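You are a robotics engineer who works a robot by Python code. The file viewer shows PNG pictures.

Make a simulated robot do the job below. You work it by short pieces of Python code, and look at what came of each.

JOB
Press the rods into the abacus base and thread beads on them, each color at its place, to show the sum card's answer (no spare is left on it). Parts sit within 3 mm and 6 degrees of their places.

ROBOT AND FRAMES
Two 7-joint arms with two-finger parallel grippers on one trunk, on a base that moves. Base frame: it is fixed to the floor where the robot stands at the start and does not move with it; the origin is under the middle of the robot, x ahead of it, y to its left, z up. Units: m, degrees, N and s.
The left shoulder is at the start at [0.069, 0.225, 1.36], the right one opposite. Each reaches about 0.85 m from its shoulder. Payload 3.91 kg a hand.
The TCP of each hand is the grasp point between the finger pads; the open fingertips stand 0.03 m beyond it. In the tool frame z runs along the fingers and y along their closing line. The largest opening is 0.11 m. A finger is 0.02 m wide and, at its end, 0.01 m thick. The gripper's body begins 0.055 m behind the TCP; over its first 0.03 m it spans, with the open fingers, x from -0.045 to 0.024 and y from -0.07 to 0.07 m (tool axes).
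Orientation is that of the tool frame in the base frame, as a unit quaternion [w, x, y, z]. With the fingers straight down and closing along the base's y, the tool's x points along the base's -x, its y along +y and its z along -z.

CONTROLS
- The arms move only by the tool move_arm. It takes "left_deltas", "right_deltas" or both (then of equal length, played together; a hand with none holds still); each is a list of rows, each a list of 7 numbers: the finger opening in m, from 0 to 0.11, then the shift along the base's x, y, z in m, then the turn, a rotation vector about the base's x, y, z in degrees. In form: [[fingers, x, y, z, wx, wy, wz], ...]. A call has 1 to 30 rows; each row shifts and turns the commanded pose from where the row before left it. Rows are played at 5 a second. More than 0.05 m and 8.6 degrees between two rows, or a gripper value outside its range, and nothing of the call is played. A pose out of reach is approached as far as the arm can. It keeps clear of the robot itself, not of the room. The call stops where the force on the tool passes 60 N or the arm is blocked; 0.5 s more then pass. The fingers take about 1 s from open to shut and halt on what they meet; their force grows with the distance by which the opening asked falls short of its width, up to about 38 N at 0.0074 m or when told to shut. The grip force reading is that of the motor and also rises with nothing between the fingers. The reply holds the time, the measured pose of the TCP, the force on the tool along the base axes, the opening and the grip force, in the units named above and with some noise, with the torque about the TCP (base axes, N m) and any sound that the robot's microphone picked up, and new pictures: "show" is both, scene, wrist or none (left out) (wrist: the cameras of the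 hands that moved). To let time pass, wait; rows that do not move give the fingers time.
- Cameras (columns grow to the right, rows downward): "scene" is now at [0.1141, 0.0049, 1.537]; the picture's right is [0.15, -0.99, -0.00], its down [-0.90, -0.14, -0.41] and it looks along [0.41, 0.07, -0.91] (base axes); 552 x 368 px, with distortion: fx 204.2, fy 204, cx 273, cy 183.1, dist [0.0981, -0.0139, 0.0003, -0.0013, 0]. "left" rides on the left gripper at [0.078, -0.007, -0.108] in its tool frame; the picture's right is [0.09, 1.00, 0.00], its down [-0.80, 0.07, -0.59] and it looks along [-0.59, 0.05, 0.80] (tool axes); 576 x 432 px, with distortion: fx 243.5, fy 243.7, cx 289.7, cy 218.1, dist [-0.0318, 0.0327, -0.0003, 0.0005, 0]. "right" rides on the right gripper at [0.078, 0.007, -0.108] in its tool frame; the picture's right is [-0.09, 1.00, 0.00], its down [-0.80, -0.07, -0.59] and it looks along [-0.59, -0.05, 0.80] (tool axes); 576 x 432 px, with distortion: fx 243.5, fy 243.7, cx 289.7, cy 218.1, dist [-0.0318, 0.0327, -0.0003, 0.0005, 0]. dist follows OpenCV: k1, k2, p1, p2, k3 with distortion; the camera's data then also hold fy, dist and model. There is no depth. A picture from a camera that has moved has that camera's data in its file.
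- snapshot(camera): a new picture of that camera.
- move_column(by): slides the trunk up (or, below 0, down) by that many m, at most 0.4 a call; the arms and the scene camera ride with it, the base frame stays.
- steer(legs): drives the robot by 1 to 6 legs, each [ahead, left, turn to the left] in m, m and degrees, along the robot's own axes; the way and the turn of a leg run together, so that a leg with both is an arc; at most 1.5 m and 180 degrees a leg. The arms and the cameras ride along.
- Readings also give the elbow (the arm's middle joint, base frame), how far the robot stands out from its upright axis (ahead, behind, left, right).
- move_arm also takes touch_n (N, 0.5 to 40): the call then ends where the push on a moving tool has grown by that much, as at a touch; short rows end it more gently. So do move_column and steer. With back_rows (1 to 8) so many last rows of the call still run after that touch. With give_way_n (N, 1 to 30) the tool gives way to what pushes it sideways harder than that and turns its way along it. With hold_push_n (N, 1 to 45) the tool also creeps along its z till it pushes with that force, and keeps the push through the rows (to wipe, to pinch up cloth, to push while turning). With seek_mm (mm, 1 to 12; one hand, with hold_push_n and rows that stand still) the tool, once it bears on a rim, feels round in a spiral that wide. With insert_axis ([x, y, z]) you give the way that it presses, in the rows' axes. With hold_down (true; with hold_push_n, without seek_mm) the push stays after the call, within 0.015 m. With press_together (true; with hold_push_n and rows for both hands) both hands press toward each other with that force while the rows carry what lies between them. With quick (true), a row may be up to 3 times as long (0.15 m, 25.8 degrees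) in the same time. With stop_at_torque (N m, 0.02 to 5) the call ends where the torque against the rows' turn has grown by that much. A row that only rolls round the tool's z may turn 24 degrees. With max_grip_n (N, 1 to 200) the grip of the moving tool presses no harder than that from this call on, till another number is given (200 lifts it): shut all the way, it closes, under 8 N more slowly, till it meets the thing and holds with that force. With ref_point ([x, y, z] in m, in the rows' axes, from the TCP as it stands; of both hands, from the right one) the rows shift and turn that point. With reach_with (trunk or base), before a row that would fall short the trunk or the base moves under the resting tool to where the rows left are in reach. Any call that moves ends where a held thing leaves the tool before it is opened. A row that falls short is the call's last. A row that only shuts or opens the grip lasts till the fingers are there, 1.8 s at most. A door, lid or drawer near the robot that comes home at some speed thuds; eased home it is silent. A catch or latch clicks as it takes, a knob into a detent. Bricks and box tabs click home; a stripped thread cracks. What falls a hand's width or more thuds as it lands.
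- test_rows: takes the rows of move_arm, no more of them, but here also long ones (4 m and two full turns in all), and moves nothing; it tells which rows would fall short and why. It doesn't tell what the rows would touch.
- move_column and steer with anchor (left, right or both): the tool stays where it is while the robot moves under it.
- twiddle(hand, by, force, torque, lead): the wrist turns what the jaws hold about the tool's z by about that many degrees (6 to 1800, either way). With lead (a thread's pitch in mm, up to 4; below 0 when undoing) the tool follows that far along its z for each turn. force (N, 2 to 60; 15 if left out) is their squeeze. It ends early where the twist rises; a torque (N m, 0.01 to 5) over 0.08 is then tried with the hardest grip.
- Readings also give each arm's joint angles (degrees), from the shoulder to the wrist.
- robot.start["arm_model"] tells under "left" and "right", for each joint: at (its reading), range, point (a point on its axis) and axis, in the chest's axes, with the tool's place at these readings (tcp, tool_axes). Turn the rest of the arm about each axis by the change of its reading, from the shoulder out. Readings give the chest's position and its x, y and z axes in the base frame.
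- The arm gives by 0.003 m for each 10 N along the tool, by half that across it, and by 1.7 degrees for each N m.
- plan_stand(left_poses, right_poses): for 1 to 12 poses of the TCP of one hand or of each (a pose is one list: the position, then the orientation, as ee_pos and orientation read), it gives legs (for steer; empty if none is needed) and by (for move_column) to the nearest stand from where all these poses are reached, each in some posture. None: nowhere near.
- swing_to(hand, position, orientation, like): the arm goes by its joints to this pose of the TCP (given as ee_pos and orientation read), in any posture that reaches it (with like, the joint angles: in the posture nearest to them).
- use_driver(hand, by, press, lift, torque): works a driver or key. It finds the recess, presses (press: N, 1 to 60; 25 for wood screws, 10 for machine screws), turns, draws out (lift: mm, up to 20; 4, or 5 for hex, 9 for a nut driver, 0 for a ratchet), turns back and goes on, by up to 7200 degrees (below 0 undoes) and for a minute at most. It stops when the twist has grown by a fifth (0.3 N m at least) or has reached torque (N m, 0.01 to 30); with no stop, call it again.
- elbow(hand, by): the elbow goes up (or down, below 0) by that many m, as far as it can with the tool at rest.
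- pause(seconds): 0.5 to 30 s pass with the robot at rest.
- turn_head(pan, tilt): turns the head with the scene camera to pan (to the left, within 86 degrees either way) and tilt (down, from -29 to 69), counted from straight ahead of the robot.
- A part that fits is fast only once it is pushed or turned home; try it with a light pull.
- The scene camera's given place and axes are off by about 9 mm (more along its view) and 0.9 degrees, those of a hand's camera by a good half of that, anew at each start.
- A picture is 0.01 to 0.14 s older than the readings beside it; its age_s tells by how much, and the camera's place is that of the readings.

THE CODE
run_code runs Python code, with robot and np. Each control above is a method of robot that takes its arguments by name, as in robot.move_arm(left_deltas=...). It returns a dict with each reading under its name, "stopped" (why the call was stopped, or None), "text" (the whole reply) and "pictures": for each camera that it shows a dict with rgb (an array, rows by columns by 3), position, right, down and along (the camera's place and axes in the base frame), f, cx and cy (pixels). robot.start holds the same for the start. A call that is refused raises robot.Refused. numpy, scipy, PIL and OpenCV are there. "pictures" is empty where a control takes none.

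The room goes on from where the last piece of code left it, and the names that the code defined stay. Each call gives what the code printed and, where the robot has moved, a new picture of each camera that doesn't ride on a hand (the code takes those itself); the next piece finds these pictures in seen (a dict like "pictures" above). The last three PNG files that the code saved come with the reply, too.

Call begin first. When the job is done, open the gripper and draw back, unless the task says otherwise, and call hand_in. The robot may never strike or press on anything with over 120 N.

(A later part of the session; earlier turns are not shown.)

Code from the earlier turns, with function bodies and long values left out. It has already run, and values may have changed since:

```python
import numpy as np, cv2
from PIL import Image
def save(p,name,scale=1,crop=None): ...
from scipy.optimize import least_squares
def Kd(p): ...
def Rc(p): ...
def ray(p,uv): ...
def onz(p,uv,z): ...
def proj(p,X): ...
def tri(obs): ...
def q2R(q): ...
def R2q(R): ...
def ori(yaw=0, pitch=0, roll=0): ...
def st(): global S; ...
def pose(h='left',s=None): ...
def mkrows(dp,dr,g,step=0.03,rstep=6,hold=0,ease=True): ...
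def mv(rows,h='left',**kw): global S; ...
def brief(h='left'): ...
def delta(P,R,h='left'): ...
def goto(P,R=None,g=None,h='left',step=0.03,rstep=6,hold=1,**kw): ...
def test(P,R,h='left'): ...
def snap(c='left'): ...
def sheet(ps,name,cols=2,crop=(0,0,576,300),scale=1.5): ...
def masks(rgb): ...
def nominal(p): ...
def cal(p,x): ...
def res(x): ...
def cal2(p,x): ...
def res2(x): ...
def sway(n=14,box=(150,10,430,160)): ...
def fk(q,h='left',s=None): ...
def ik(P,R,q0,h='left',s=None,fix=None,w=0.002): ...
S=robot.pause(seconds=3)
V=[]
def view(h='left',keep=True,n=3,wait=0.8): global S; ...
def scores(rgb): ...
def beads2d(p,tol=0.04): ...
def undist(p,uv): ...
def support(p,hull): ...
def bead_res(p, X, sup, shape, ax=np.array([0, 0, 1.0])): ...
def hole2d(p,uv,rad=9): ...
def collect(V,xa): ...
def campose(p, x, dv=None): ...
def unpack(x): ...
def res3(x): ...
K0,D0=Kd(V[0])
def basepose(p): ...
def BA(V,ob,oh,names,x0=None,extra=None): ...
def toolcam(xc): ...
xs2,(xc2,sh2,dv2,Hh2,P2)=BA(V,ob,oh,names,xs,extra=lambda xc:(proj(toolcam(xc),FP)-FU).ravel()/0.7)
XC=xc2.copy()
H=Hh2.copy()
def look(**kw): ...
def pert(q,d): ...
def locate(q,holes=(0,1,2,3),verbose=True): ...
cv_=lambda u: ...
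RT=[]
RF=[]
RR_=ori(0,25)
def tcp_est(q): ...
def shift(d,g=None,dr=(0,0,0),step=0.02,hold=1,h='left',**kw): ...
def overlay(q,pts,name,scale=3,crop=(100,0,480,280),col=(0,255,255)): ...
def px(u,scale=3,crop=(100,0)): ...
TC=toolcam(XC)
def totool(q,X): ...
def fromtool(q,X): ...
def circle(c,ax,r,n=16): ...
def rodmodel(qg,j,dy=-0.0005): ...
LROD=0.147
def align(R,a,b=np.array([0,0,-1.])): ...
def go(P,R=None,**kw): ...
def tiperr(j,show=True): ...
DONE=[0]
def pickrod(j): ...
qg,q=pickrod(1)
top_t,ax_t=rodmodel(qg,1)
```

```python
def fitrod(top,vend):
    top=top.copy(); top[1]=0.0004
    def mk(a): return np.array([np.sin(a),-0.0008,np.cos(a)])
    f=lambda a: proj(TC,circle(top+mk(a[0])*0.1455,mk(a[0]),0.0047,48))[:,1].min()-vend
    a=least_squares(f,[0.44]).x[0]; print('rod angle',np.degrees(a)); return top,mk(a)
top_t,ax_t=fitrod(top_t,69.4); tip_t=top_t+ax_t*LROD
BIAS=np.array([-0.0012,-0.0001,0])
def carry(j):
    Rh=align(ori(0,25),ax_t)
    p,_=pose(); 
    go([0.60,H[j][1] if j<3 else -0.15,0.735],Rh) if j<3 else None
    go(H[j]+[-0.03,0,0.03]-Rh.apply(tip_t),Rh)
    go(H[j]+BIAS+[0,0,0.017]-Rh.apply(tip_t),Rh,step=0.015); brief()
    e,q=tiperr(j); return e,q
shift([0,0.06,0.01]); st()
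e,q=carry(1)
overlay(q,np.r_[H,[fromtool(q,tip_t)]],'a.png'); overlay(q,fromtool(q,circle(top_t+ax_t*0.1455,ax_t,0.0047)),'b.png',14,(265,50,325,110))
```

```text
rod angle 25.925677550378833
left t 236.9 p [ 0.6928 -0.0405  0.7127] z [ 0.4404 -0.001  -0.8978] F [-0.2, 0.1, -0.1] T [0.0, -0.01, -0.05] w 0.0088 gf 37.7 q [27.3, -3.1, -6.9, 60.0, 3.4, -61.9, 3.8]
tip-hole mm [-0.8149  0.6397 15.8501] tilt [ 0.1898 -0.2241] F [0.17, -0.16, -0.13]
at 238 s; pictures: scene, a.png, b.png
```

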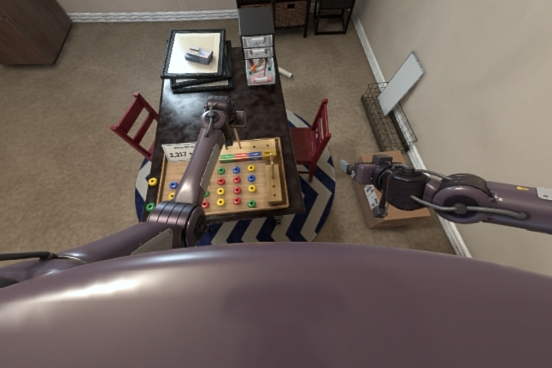

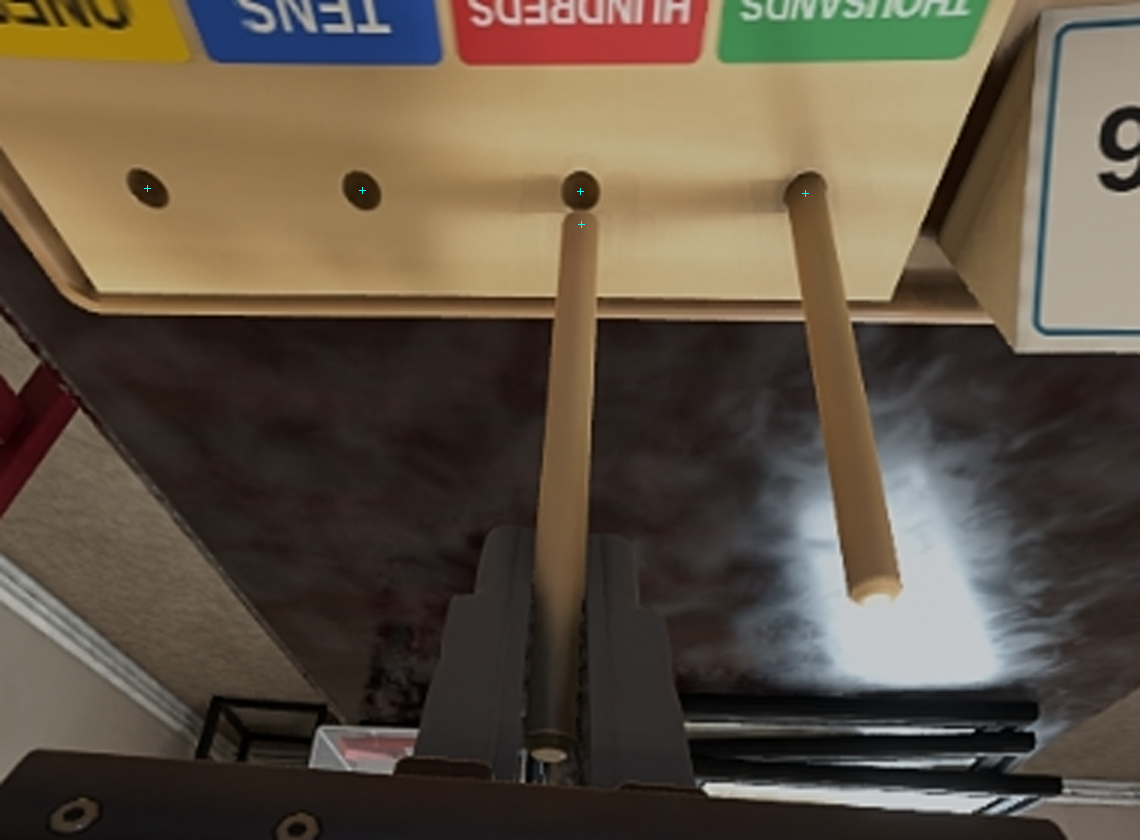

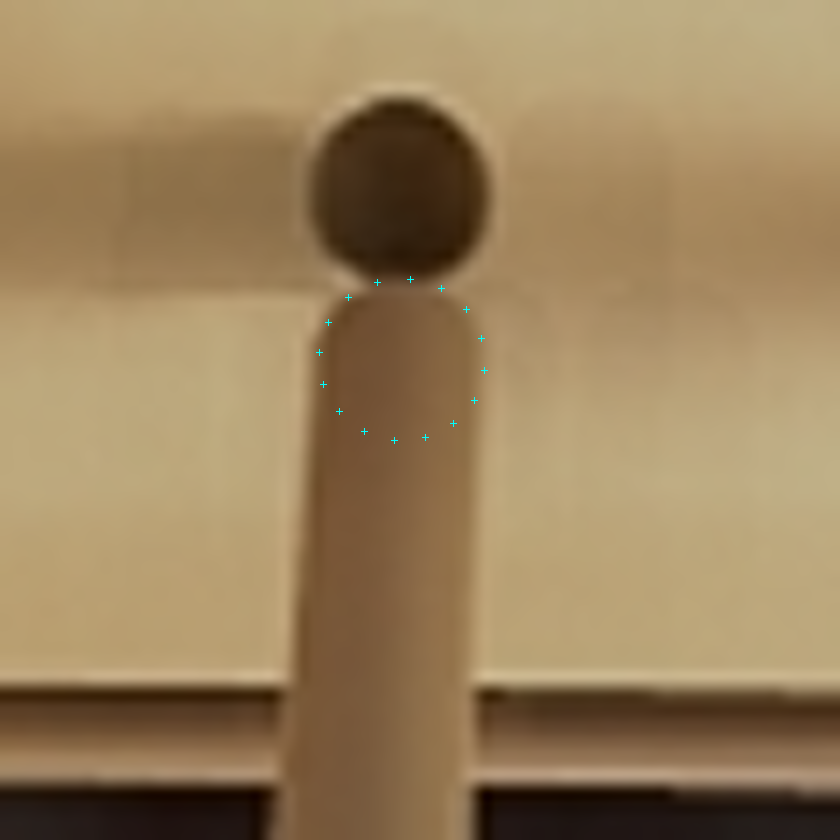

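```python
def fz(): return np.array(S['left_mean force'])
def insert(j,e):
    global DONE
    d=BIAS-e; shift([d[0],d[1],-(e[2]-0.006)],step=0.004); DONE=DONE+[j]; e,q=tiperr(j)
    save(q,'b.png',14,(265,50,325,110))
    shift([0,0,-0.012],step=0.001,touch_n=5); e,q=tiperr(j)
    save(q,'c.png',14,(265,50,325,110))
    return e,q
e,q=insert(1,e)
```

```text
tip-hole mm [-1.762  -0.6377  6.1162] tilt [ 0.1146 -0.2056] F [0.15, -0.12, 0.07]
STOP: stopped in row 11 (left hand): the force on the tool changed by as much as was asked; the commanded pose now lies on the row's line, as far along as the tool got
tip-hole mm [-3.4487 -0.5845  0.3901] tilt [-0.1247 -0.1592] F [1.46, 0.12, 2.21]
at 244 s; pictures: scene, b.png, c.png
```

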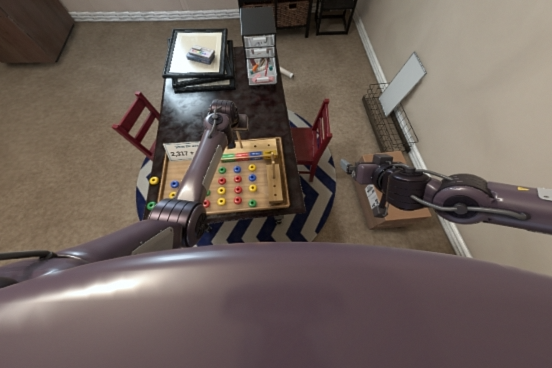

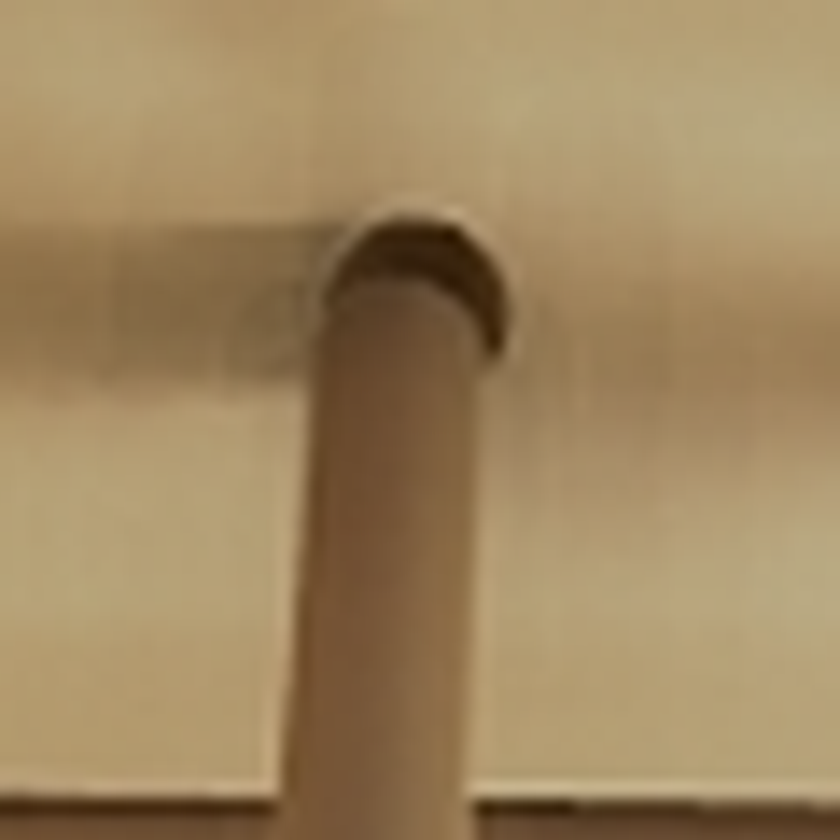

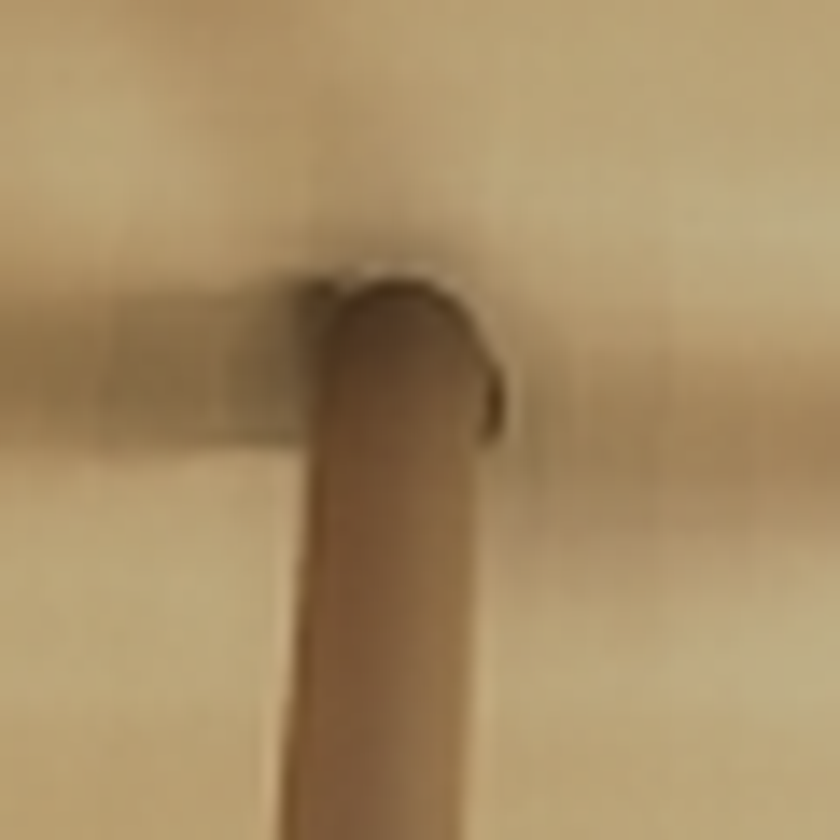

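```python
shift([0.0022,0.0005,0.0025]); e,q=tiperr(1)
def lower(j,e,dz=0.002,n=16,fmax=8):
    heard=False
    for i in range(n):
        f=fz(); d=np.zeros(2)
        if e[2]>0.0012 and f[2]<1: d=0.7*(BIAS-e)[:2]
        else: d=np.clip(f[:2]*0.0002,-0.0005,0.0005)*(np.abs(f[:2])>0.6)
        if f[2]>fmax or (f[2]>4 and e[2]>-0.004): break
        shift([d[0],d[1],-(dz if e[2]>-0.003 or e[2]<-0.012 else 2*dz)],step=0.002); heard|='snap' in S['text']; e,q=tiperr(j); heard|='snap' in S['text']
    return e,q,heard
e,q,heard=lower(1,e); print(heard)
overlay(q,H,'a.png')
```

```text
tip-hole mm [ 0.4379 -1.1201  2.166 ] tilt [ 0.0531 -0.1859] F [-0.28, -0.24, -0.23]
tip-hole mm [-1.3135  0.7389  0.0876] tilt [ 0.102 -0.215] F [0.09, -0.22, -0.08]
tip-hole mm [-1.1198  0.0827 -1.5836] tilt [ 0.1522 -0.2598] F [0.05, -0.18, -0.17]
tip-hole mm [-0.8739 -0.2904 -4.1893] tilt [ 0.1499 -0.1024] F [0.29, 0.18, -0.25]
tip-hole mm [-0.995   0.3112 -7.5734] tilt [ 0.1529 -0.2612] F [0.68, 0.02, -0.25]
tip-hole mm [ -0.9025  -0.0075 -11.6613] tilt [ 0.1508 -0.2321] F [0.16, 0.27, -0.28]
tip-hole mm [ -0.7831  -0.11   -16.0282] tilt [ 0.2009 -0.2552] F [0.61, 0.12, -0.15]
  ! heard: snap
tip-hole mm [ -0.7446   0.1758 -17.3007] tilt [ 0.0987 -0.2497] F [1.68, -0.23, -0.13]
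tip-hole mm [ -0.3321  -0.1214 -17.8419] tilt [-0.4663 -0.1505] F [-1.41, 0.13, 5.29]
tip-hole mm [ -0.4155  -0.1898 -17.6921] tilt [-0.5596 -0.065 ] F [-2.55, 0.85, 7.66]
tip-hole mm [ -0.4078   0.0016 -17.0967] tilt [-0.4728 -0.0082] F [-4.87, 2.14, 12.76]
True
at 262 s; pictures: scene, a.png
```

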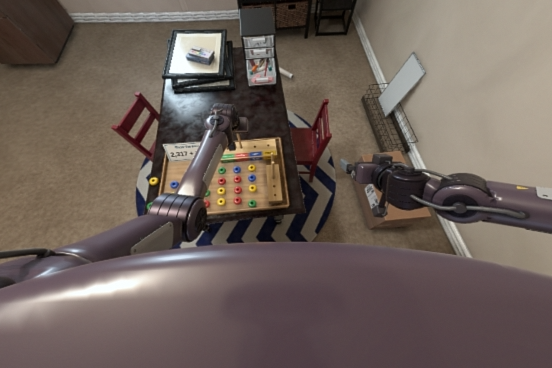

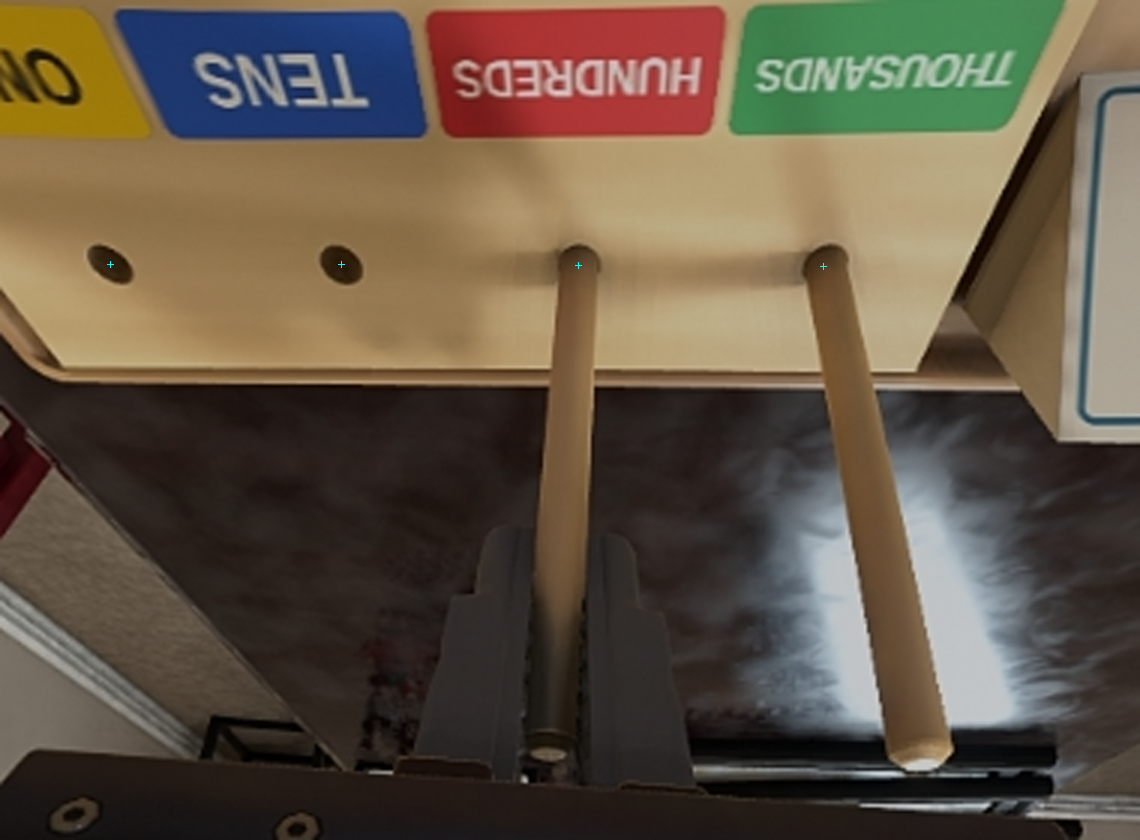

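```python
def unload_release(j):
    for i in range(10):
        f=fz()
        if f[2]<-1.2: break
        d=np.clip(f[:2]*0.0001,-0.0004,0.0004)*(f[2]<3)
        shift([d[0],d[1],max(0.0006,f[2]*0.00025)]); e,q=tiperr(j)
    shift([0,0,-0.0008]); mv([[0.035,0,0,0,0,0,0]]*3); st()
    shift([-0.02,0,0.07],step=0.015); st()
unload_release(1)
def pickrod(j):
    free=[k for k in range(4) if k not in DONE]
    tgt=np.r_[RT[j][:2],0.674]
    go(tgt+[-0.02,0,0.08],RR_,g=0.035)
    go(tgt+[-0.005,0,0.035],RR_,step=0.015)
    q=locate(look(),holes=free); h=hole2d(q,proj(q,RF[j-1])[0],rad=14); d=onz(q,h[0],RF[j-1][2])-RF[j-1]; print('holder shift',d*1000)
    for k in range(4): RT[k]=RT[k]+d; RF[k]=RF[k]+d
    tgt=np.r_[RT[j][:2],0.674]+[0,-0.0006,0]
    shift(tgt-tcp_est(q)[0],step=0.008,touch_n=4)
    for it in range(2):
        q=locate(look(),holes=free); e=tcp_est(q)[0]-tgt; print('grasp err',e*1000)
        if np.abs(e).max()>0.0008 and it==0: shift(-e,hold=2)
        else: break
    overlay(q,RF+RT,'c.png')
    mv([[0.02,0,0,0,0,0,0]]*2); mv([[0.0,0,0,0,0,0,0]]*3); st(); brief()
    qg=locate(look(),holes=free)
    shift([0,0,0.045],step=0.005,touch_n=8); st(); brief()
    q=locate(look(),holes=free)
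    return qg,q
qg,q=pickrod(2)
top_t,ax_t=rodmodel(qg,2); print(top_t,ax_t,proj(TC,top_t+ax_t*0.1455))
overlay(q,RF,'a.png'); overlay(q,fromtool(q,circle(top_t+ax_t*0.1455,ax_t,0.0047)),'b.png',14,(265,50,325,110))
```

```text
tip-hole mm [ -0.2232   0.1362 -17.0809] tilt [-0.2472 -0.1777] F [-0.89, 0.14, 6.98]
tip-hole mm [ -0.0244   0.0906 -17.1584] tilt [-0.0543 -0.0522] F [1.89, -0.07, 2.87]
tip-hole mm [ -0.0318   0.1089 -17.1374] tilt [-0.0541 -0.0478] F [1.75, -0.58, 3.15]
tip-hole mm [ -0.0755   0.0904 -17.2265] tilt [ 0.1922 -0.1831] F [2.44, -1.42, 0.91]
tip-hole mm [ -0.0932   0.1136 -17.2305] tilt [ 0.1647 -0.1775] F [1.83, -1.42, 0.76]
tip-hole mm [ -0.3385   0.2212 -16.9099] tilt [ 0.0958 -0.087 ] F [1.76, -1.63, -0.94]
tip-hole mm [  0.8677   1.4681 -15.8584] tilt [ 0.0571 -0.0881] F [-0.44, -0.12, -4.47]
locate 4 0 [-0.9627  0.3514 -0.0979  0.1292  0.6787 -0.204 ] 0.67
holder shift [-0.5222  1.5376  0.    ]
locate 4 0 [ 0.1258  0.2476  0.3573  0.1371 -0.1712 -0.735 ] 0.76
grasp err [-0.5981  0.5179 -0.5697]
left t 287.8 p [ 0.5395 -0.1896  0.6737] z [ 0.4255 -0.0039 -0.905 ] F [0.1, 0.1, 1.2] T [-0.07, -0.01, 0.0] w 0.0087 gf 37.9 q [9.8, 0.0, -39.0, 79.5, 19.7, -65.7, 19.3]
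locate 4 1 [-0.6385  0.2817  0.3876  0.3484  0.743  -0.5458] 0.87
left t 291.6 p [ 0.5417 -0.1909  0.7181] z [ 0.4255 -0.0035 -0.905 ] F [-0.7, -0.5, -0.8] T [0.02, 0.02, -0.01] w 0.0087 gf 38.0 q [10.9, 1.5, -40.4, 86.4, 22.3, -72.9, 17.7]
locate 4 1 [-0.9254  0.6227 -0.1133  0.239   1.7482 -0.5348] 0.87
[-0.0078 -0.0001 -0.0161] [ 0.4244 -0.0001  0.9055] [[292.3498  78.5721]]
at 292 s; pictures: scene, c.png, a.png, b.png
```

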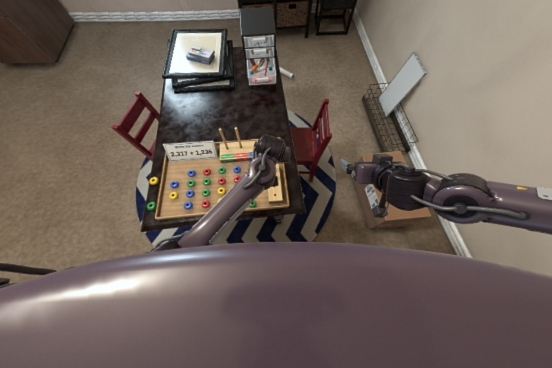

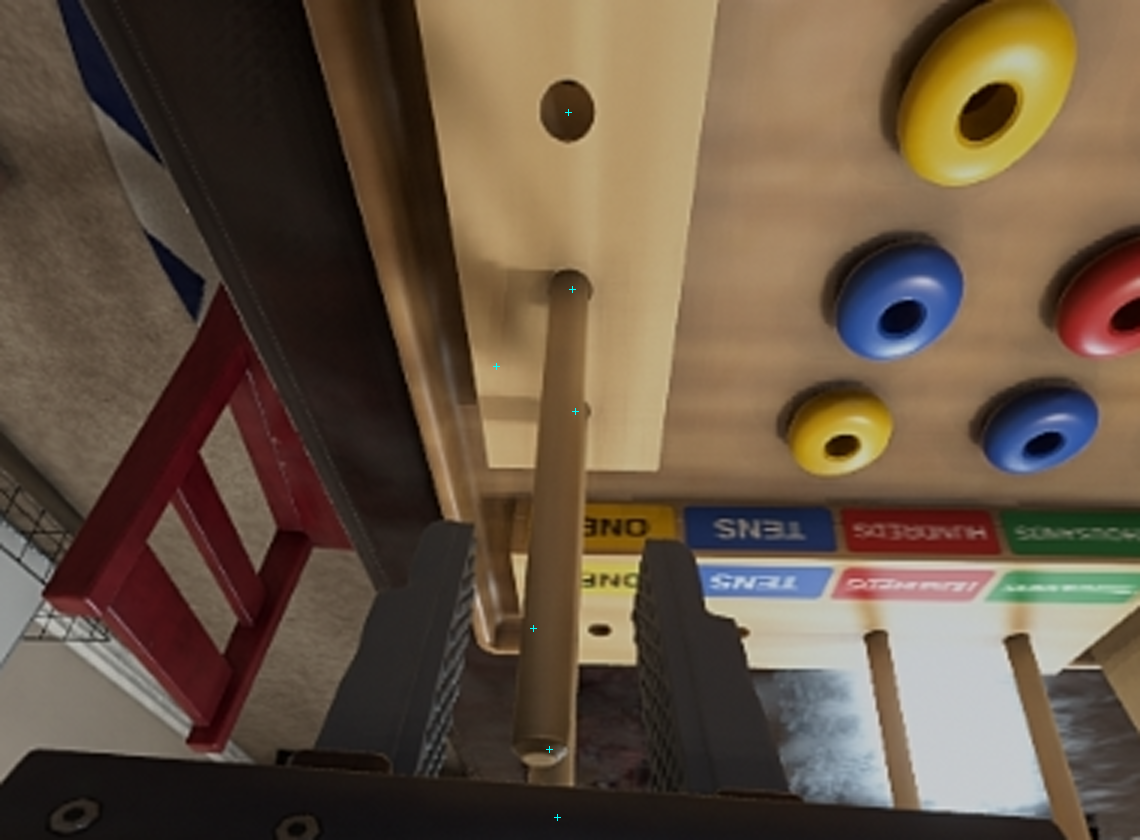

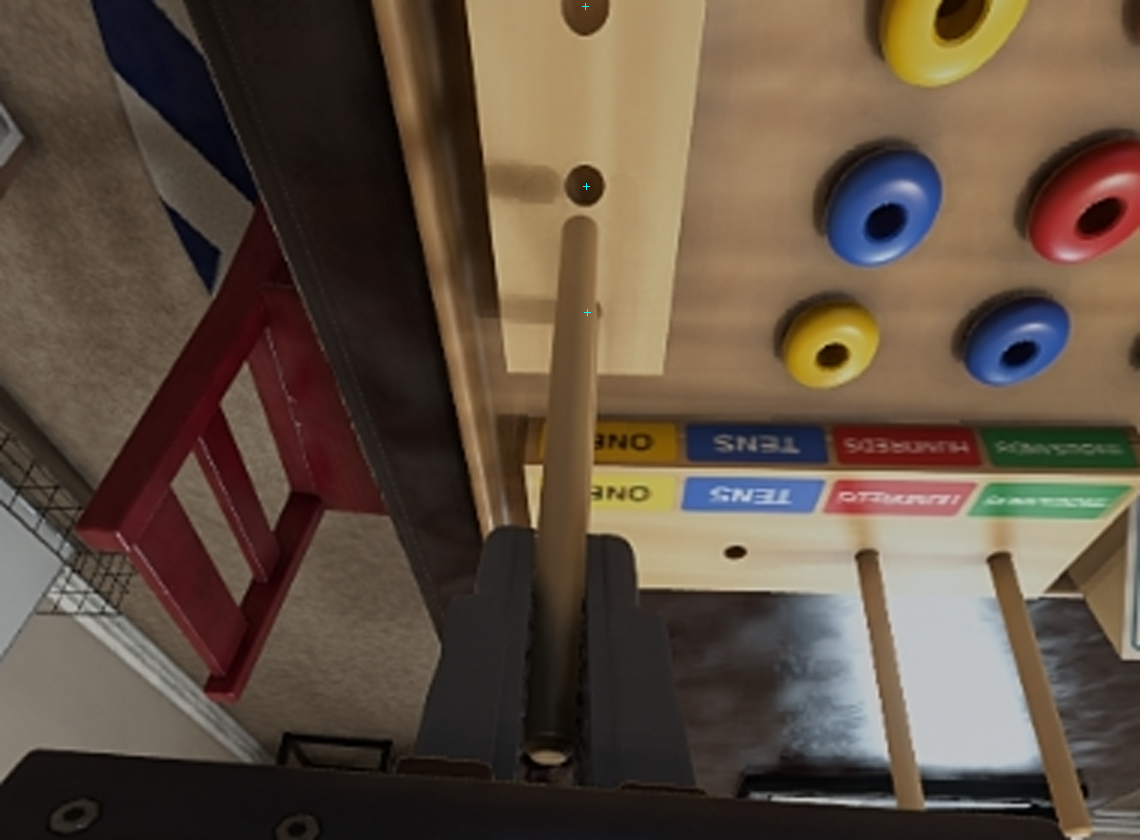

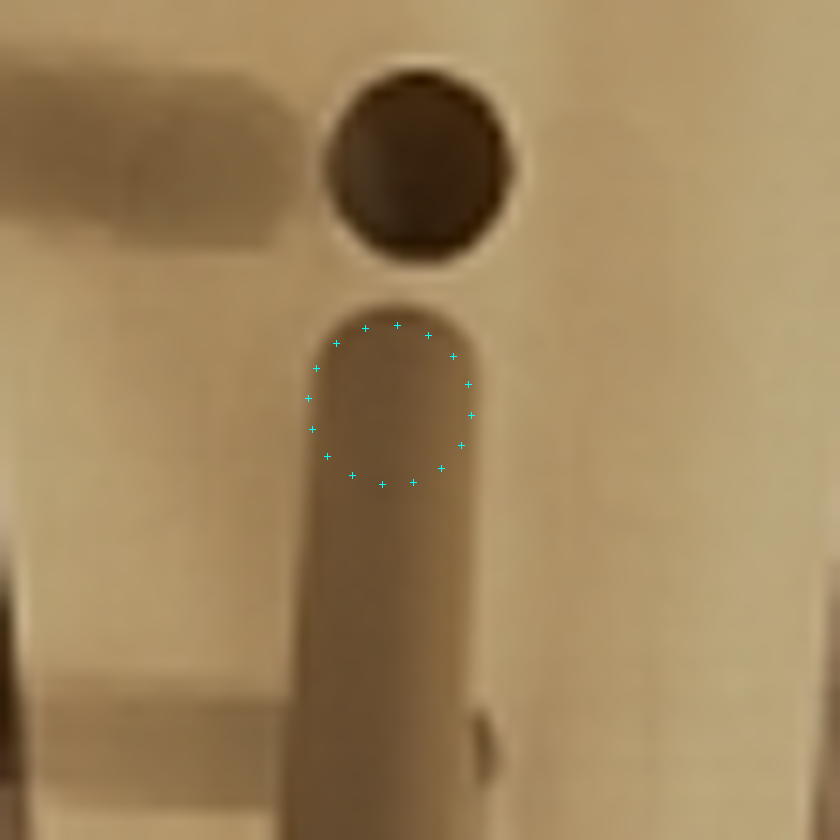

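```python
top_t,ax_t=fitrod(top_t,71.1); tip_t=top_t+ax_t*LROD; BIAS=np.array([-0.0009,0.0,0])
shift([0,0.06,0.01]); st()
e,q=carry(2)
d=BIAS-e; shift([d[0],d[1],-(e[2]-0.007)],step=0.004); DONE=DONE+[2]; e,q=tiperr(2); save(q,'b.png',14,(265,50,325,110))
e,q,heard=lower(2,e,fmax=6); print(heard)
overlay(q,H,'a.png')
```

```text
rod angle 25.645213913407524
left t 300.9 p [ 0.6962 -0.1034  0.7141] z [ 0.4312  0.002  -0.9023] F [0.4, 1.0, 0.2] T [0.02, 0.01, 0.01] w 0.0086 gf 38.4 q [31.9, -6.3, -15.7, 53.2, 6.2, -61.1, 10.0]
tip-hole mm [-3.2297 -0.9531 16.7276] tilt [-0.1331  0.1026] F [0.08, 0.26, -0.05]
tip-hole mm [-2.2606  0.4965  7.4375] tilt [-0.1427  0.0346] F [0.04, 0.1, -0.29]
tip-hole mm [ 0.3359 -0.7768  4.8066] tilt [-0.0843  0.1162] F [-0.21, -0.07, -0.05]
tip-hole mm [2.0025 0.9454 4.4593] tilt [-0.02    0.1027] F [0.01, 0.08, -0.16]
tip-hole mm [-1.6958 -1.3967  1.0498] tilt [-0.0335  0.1069] F [0.3, -0.18, -0.25]
tip-hole mm [-1.62   -0.6959 -0.0874] tilt [-0.0772  0.0932] F [0.31, -0.19, 0.81]
tip-hole mm [ 0.5419  0.5695 -2.5175] tilt [0.1146 0.2482] F [0.63, 0.97, 0.24]
tip-hole mm [ 0.3097  0.9734 -3.6803] tilt [0.0113 0.0561] F [1.16, 1.43, 0.22]
tip-hole mm [-1.3548 -0.3369 -8.5347] tilt [ 0.2251 -0.1325] F [1.6, 0.93, 0.76]
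tip-hole mm [ -0.9759  -0.2955 -12.36  ] tilt [ 0.0065 -0.2184] F [1.45, -0.13, 0.14]
tip-hole mm [ -0.5124  -0.3484 -14.3739] tilt [-0.1919 -0.1755] F [-0.4, 0.68, -0.15]
tip-hole mm [  0.5829   0.8256 -16.0828] tilt [-0.055  -0.2097] F [0.25, 0.66, 0.17]
  ! heard: snap
tip-hole mm [ -0.5115   0.0114 -17.7518] tilt [-0.2106 -0.0996] F [1.66, 0.79, 1.28]
tip-hole mm [ -1.1545   0.2534 -16.8819] tilt [-0.5168 -0.0626] F [-1.59, 2.08, 5.51]
tip-hole mm [ -1.0632   0.1764 -16.7599] tilt [-0.6814  0.0026] F [-4.02, 3.19, 10.08]
True
at 326 s; pictures: scene, b.png, a.png
```

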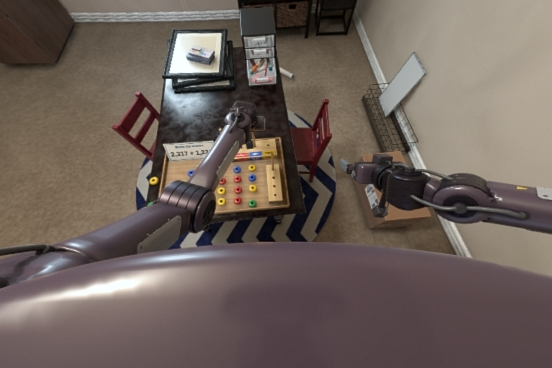

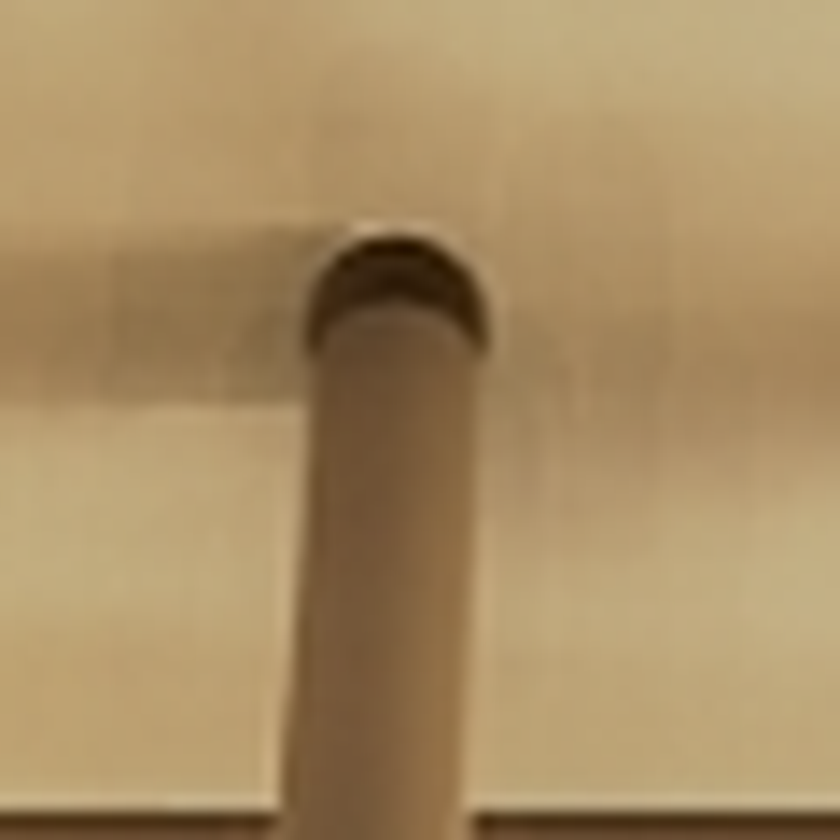

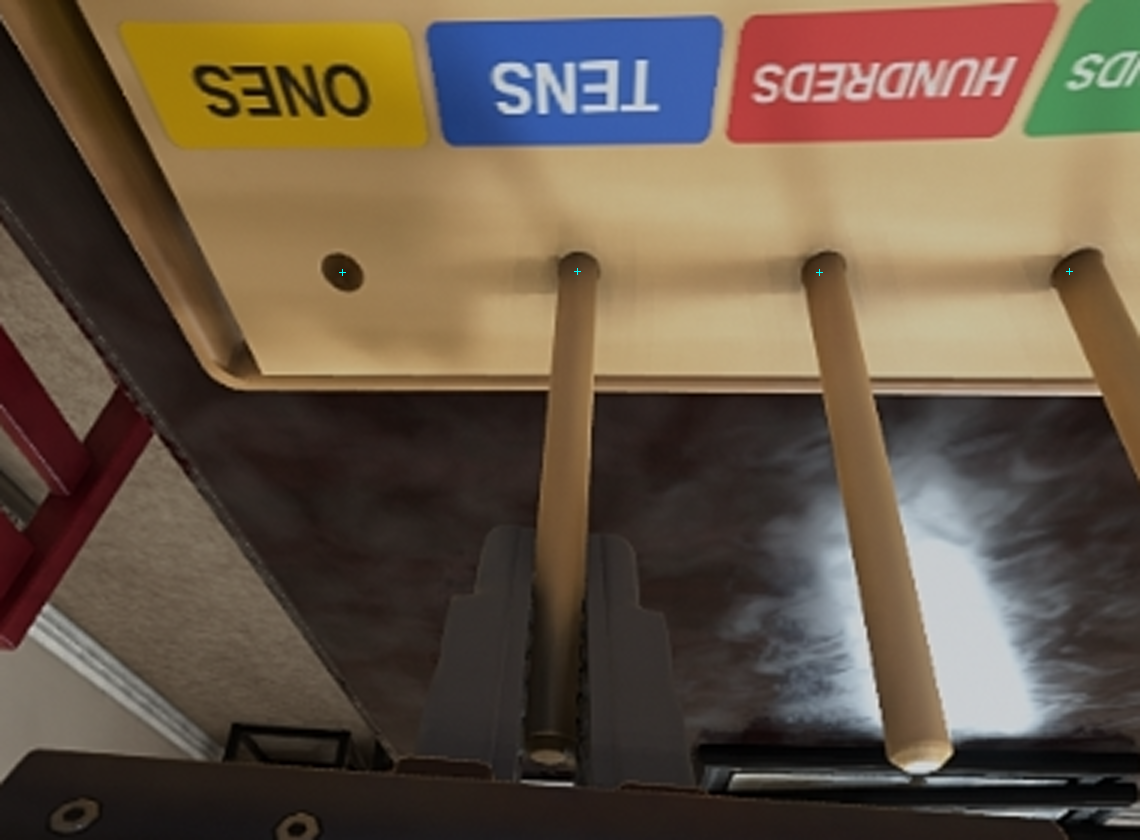

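```python
def unload_release(j):
    for i in range(10):
        f=fz()
        if f[2]<-0.9: break
        d=np.clip(f[:2]*0.0001,-0.0004,0.0004)*(f[2]<3)
        shift([d[0],d[1],max(0.0004,f[2]*0.00025)]); e,q=tiperr(j)
    shift([0,0,-0.0006]); mv([[0.035,0,0,0,0,0,0]]*3); st()
    shift([-0.02,0,0.07],step=0.015); st()
unload_release(2)
from scipy.ndimage import map_coordinates
H0=H.copy(); ZB=H[:,2].mean(); ub=(H[3]-H[0]); ub[2]=0; PITCH=np.linalg.norm(ub)/3; ub/=np.linalg.norm(ub); wb=np.cross([0,0,1],ub); OB=H.mean(0)
print(PITCH,ub,wb)
def b2w(a,b): return OB+np.multiply.outer(a,ub)+np.multiply.outer(b,wb)
q9=pert(campose(V[9],XC),dv2[9])
aa,bb=np.meshgrid(np.arange(-0.14,0.14,0.0002),np.arange(0.04,-0.07,-0.0002)); U=proj(q9,b2w(aa.ravel(),bb.ravel())).reshape(*aa.shape,2).astype(np.float32)
Image.fromarray(cv2.remap(q9['rgb'],U[...,0],U[...,1],cv2.INTER_CUBIC)).save('a.png')
```

```text
tip-hole mm [  1.2599   0.5084 -16.2415] tilt [-0.391 -0.116] F [-0.14, 2.03, 4.96]
tip-hole mm [  0.8832   0.9606 -16.2302] tilt [-0.2331 -0.0474] F [1.96, 0.7, 3.06]
tip-hole mm [ -1.0825   0.3412 -16.6361] tilt [-0.1015 -0.2951] F [2.17, -0.9, 1.53]
tip-hole mm [ -1.0804   0.339  -16.6382] tilt [-0.1118 -0.2079] F [2.06, -0.38, 1.49]
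tip-hole mm [ -1.0567   0.3351 -16.6608] tilt [-0.1224 -0.2013] F [1.75, 0.03, 1.24]
tip-hole mm [ -1.1239   0.3771 -16.5316] tilt [-0.0838 -0.2021] F [1.54, -0.2, -0.76]
tip-hole mm [ -1.1141   0.3726 -16.5405] tilt [-0.0899 -0.2031] F [1.3, -0.05, -1.18]
0.06160077785193623 [ 0.1045 -0.9945  0.    ] [ 0.9945  0.1045 -0.    ]
at 340 s; pictures: scene, a.png
```

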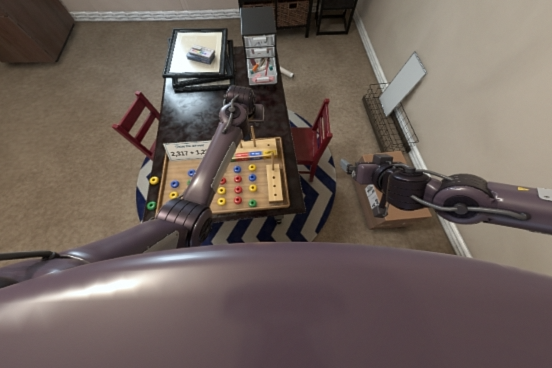

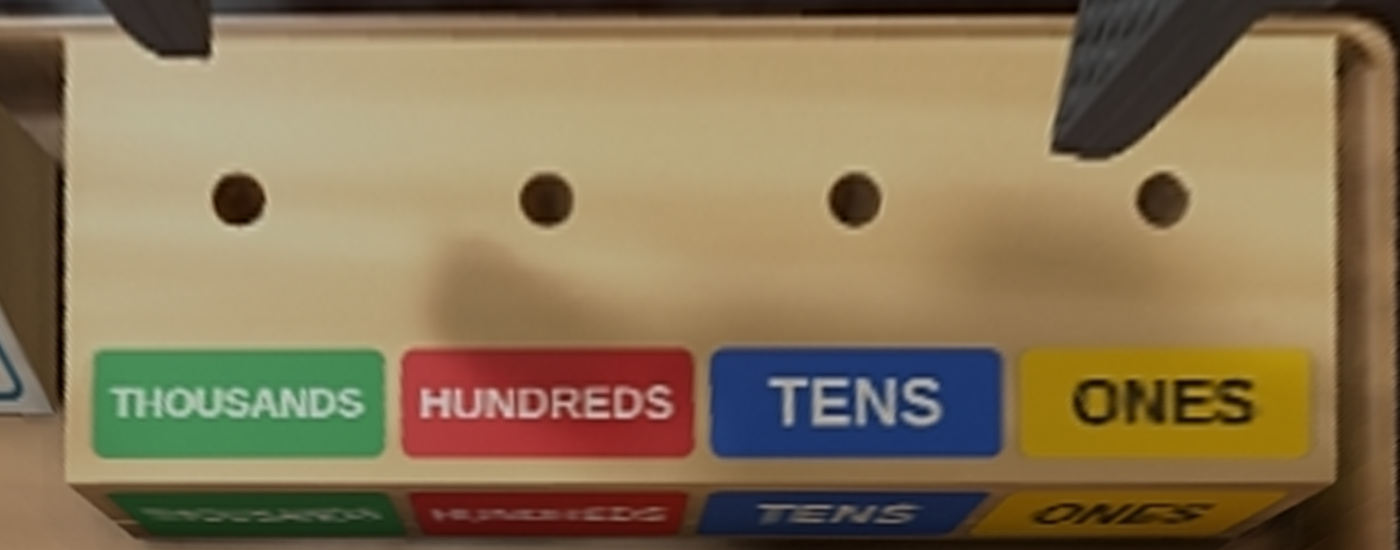

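```python
LW=np.array([[-1,1,0],[1,-1,0],[-1,0,1],[0,1,-1]],float)
def labeledges(q,RECT,rng=0.004):
    out=[]; im=q['rgb'].astype(np.float32); tt=np.arange(rng,-rng,-0.0001)
    for j in range(4):
        sc=im@LW[j].astype(np.float32); a0,a1,b0,b1=RECT[j]
        def samp(a,b):
            U=proj(q,b2w(a,b)); ok=(U[:,0]>1)&(U[:,0]<574)&(U[:,1]>1)&(U[:,1]<250); return map_coordinates(sc,U[:,::-1].T,order=1,mode='nearest'),ok,U
        aa=np.linspace(a0+0.005,a1-0.005,15)
        vi,ok,_=samp(aa,aa*0+b1-0.004); vo,ok2,_=samp(aa,aa*0+b1+0.006)
        if ok.sum()<4 or ok2.sum()<4: continue
        vi=np.median(vi[ok]); vo=np.median(vo[ok2])
        if vi-vo<25: continue
        for k in range(4):
            for s in (np.linspace(a0+0.006,a1-0.006,6) if k>=2 else np.linspace(b0+0.006,b1-0.006,3)):
                sg=(-1,1,-1,1)[k]; x=RECT[j][k]+sg*tt
                v,ok,U=samp(x,x*0+s) if k<2 else samp(x*0+s,x)
                if not ok.all(): continue
                th=(vi+vo)/2; up=np.where((v[:-1]<th)&(v[1:]>=th))[0]
                if len(up)==0: continue
                i=up[0]; 
                if v[i:i+25].max()<vo+0.8*(vi-vo): continue
                f=(th-v[i])/(v[i+1]-v[i]); out.append((j,k,U[i]*(1-f)+U[i+1]*f))
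    return out
def w2b(q,U):
    n=cv2.undistortPointsIter(np.array(U,float).reshape(-1,1,2),K0,D0,None,None,(3,50,1e-9)).reshape(-1,2); v=np.c_[n,np.ones(len(n))]@Rc(q).T
    X=q['position']+v*((ZB-q['position'][2])/v[:,2])[:,None]-OB; return np.c_[X@ub,X@wb]
RECT=np.array([[(j-1.5)*PITCH-0.029,(j-1.5)*PITCH+0.029,-0.0514,-0.0298] for j in range(4)])
acc={}
for i in (9,7,6,0):
    q=pert(campose(V[i],XC),dv2[i]); E=labeledges(q,RECT); W=w2b(q,[e[2] for e in E]); M=np.full((4,4),np.nan)
    for j in range(4):
        for k in range(4):
            v=[W[n,k//2] for n,e in enumerate(E) if e[0]==j and e[1]==k]
            if v: M[j,k]=np.median(v)
    acc[i]=M; print(i,len(E)); print((M-RECT)*1000)
```

```text
9 72
[[ 0.0441  0.1973 -0.0645 -0.0565]
 [-0.1127  0.4627 -0.2577  0.1238]
 [ 0.0778  0.5912 -0.0982  0.285 ]
 [ 0.7578  0.3479  0.0344  0.2422]]
7 71
[[ 0.037  -0.4654 -0.1347  0.0813]
 [ 0.0596  0.0716 -0.0972  0.1929]
 [ 0.2736  0.0172  0.0341  0.2573]
 [ 0.3571  0.087  -0.0297  0.4866]]
6 63
[[ 0.2594  0.2598 -0.1197  0.1534]
 [ 0.4837  0.3886 -0.098   0.2264]
 [ 1.0654  0.6801  0.1195  0.1782]
 [ 0.8309     nan  0.9381  0.4455]]
0 71
[[ 0.2727 -0.0799 -0.1075 -0.0207]
 [ 0.4898  0.4038  0.0379  0.2022]
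 [ 0.5159  0.5061  0.0614  0.4122]
 [ 0.5185  0.8841 -0.3446  0.9114]]
at 340 s; pictures: none, as the robot has not moved
```

```python
RECT=(acc[9]+acc[7])/2
def locb(q,holes=(),verbose=False):
    r=q
    for it in range(2):
        E=labeledges(r,RECT,0.005 if it==0 else 0.003)
        oh=[]
        for j in holes:
            uv=proj(r,H[j])[0]
            if 0<uv[1]<250 and 0<uv[0]<575:
                h=hole2d(r,uv)
                if h is not None: oh.append((j,h[0]))
        if len(E)<6: print('few edges',len(E)); return q
        U=np.array([e[2] for e in E]); tg=np.array([RECT[e[0],e[1]] for e in E]); ax=np.array([e[1]//2 for e in E])
        def f(d):
            r=pert(q,d/1000); W=w2b(r,U)
            return np.concatenate([(W[np.arange(len(E)),ax]-tg)/0.0004]+[(proj(r,H[j])[0]-uv)/0.2 for j,uv in oh]+[d/np.r_[3,3,0.6,1.2,1.2,10]])
        o=least_squares(f,np.zeros(6),loss='soft_l1'); r=pert(q,o.x/1000)
    if verbose: print('locb',len(E),len(oh),o.x,round(np.std(o.fun),2))
    r['d']=o.x
    return r
def tiperr(j,show=True):
    q=locb(look(),holes=[k for k in range(4) if k not in DONE]); tip=fromtool(q,tip_t); e=tip-H[j]
    if show: print('tip-hole mm',e*1000,'tilt',np.degrees(tcp_est(q)[1].apply(ax_t)[:2]),'F',S['left_mean force'],'tp',q['tp'],q.get('d',np.zeros(6))[[0,1,5]])
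    return e,q
qg,q=pickrod(3)
top_t,ax_t=rodmodel(qg,3); print(top_t,ax_t,proj(TC,top_t+ax_t*0.1455))
overlay(q,RF,'a.png'); overlay(q,fromtool(q,circle(top_t+ax_t*0.1455,ax_t,0.0047)),'b.png',14,(265,50,325,110))
```

```text
locate 3 0 [ 0.0132  0.3401 -0.2342 -0.3196  0.2129 -0.2189] 0.47
holder shift [-0.1835 -0.3002  0.    ]
locate 3 0 [-0.6565  0.0447 -0.1961 -0.2665  0.5983  0.1256] 0.84
grasp err [-0.7499 -0.1177  0.3723]
left t 351.8 p [ 0.5801 -0.1872  0.6738] z [ 0.4198  0.0032 -0.9076] F [0.5, 0.3, 1.1] T [0.01, 0.05, 0.03] w 0.0084 gf 38.1 q [15.4, -3.9, -34.8, 70.8, 16.9, -64.2, 18.4]
locate 3 0 [-0.2735  0.3221  0.1542  0.142   0.2844 -0.1417] 0.8
left t 355.4 p [ 0.5816 -0.187   0.7182] z [ 0.418   0.0037 -0.9084] F [-0.6, -0.3, -1.1] T [0.0, -0.02, 0.0] w 0.0084 gf 38.1 q [15.8, -2.3, -36.0, 78.6, 19.2, -71.5, 16.7]
locate 3 0 [-0.9379  1.0856 -0.0703  0.1782  0.4378  0.6181] 0.77
[-0.0075  0.0005 -0.0164] [ 0.4228 -0.004   0.9062] [[292.4238  78.3913]]
at 356 s; pictures: scene, c.png, a.png, b.png
```

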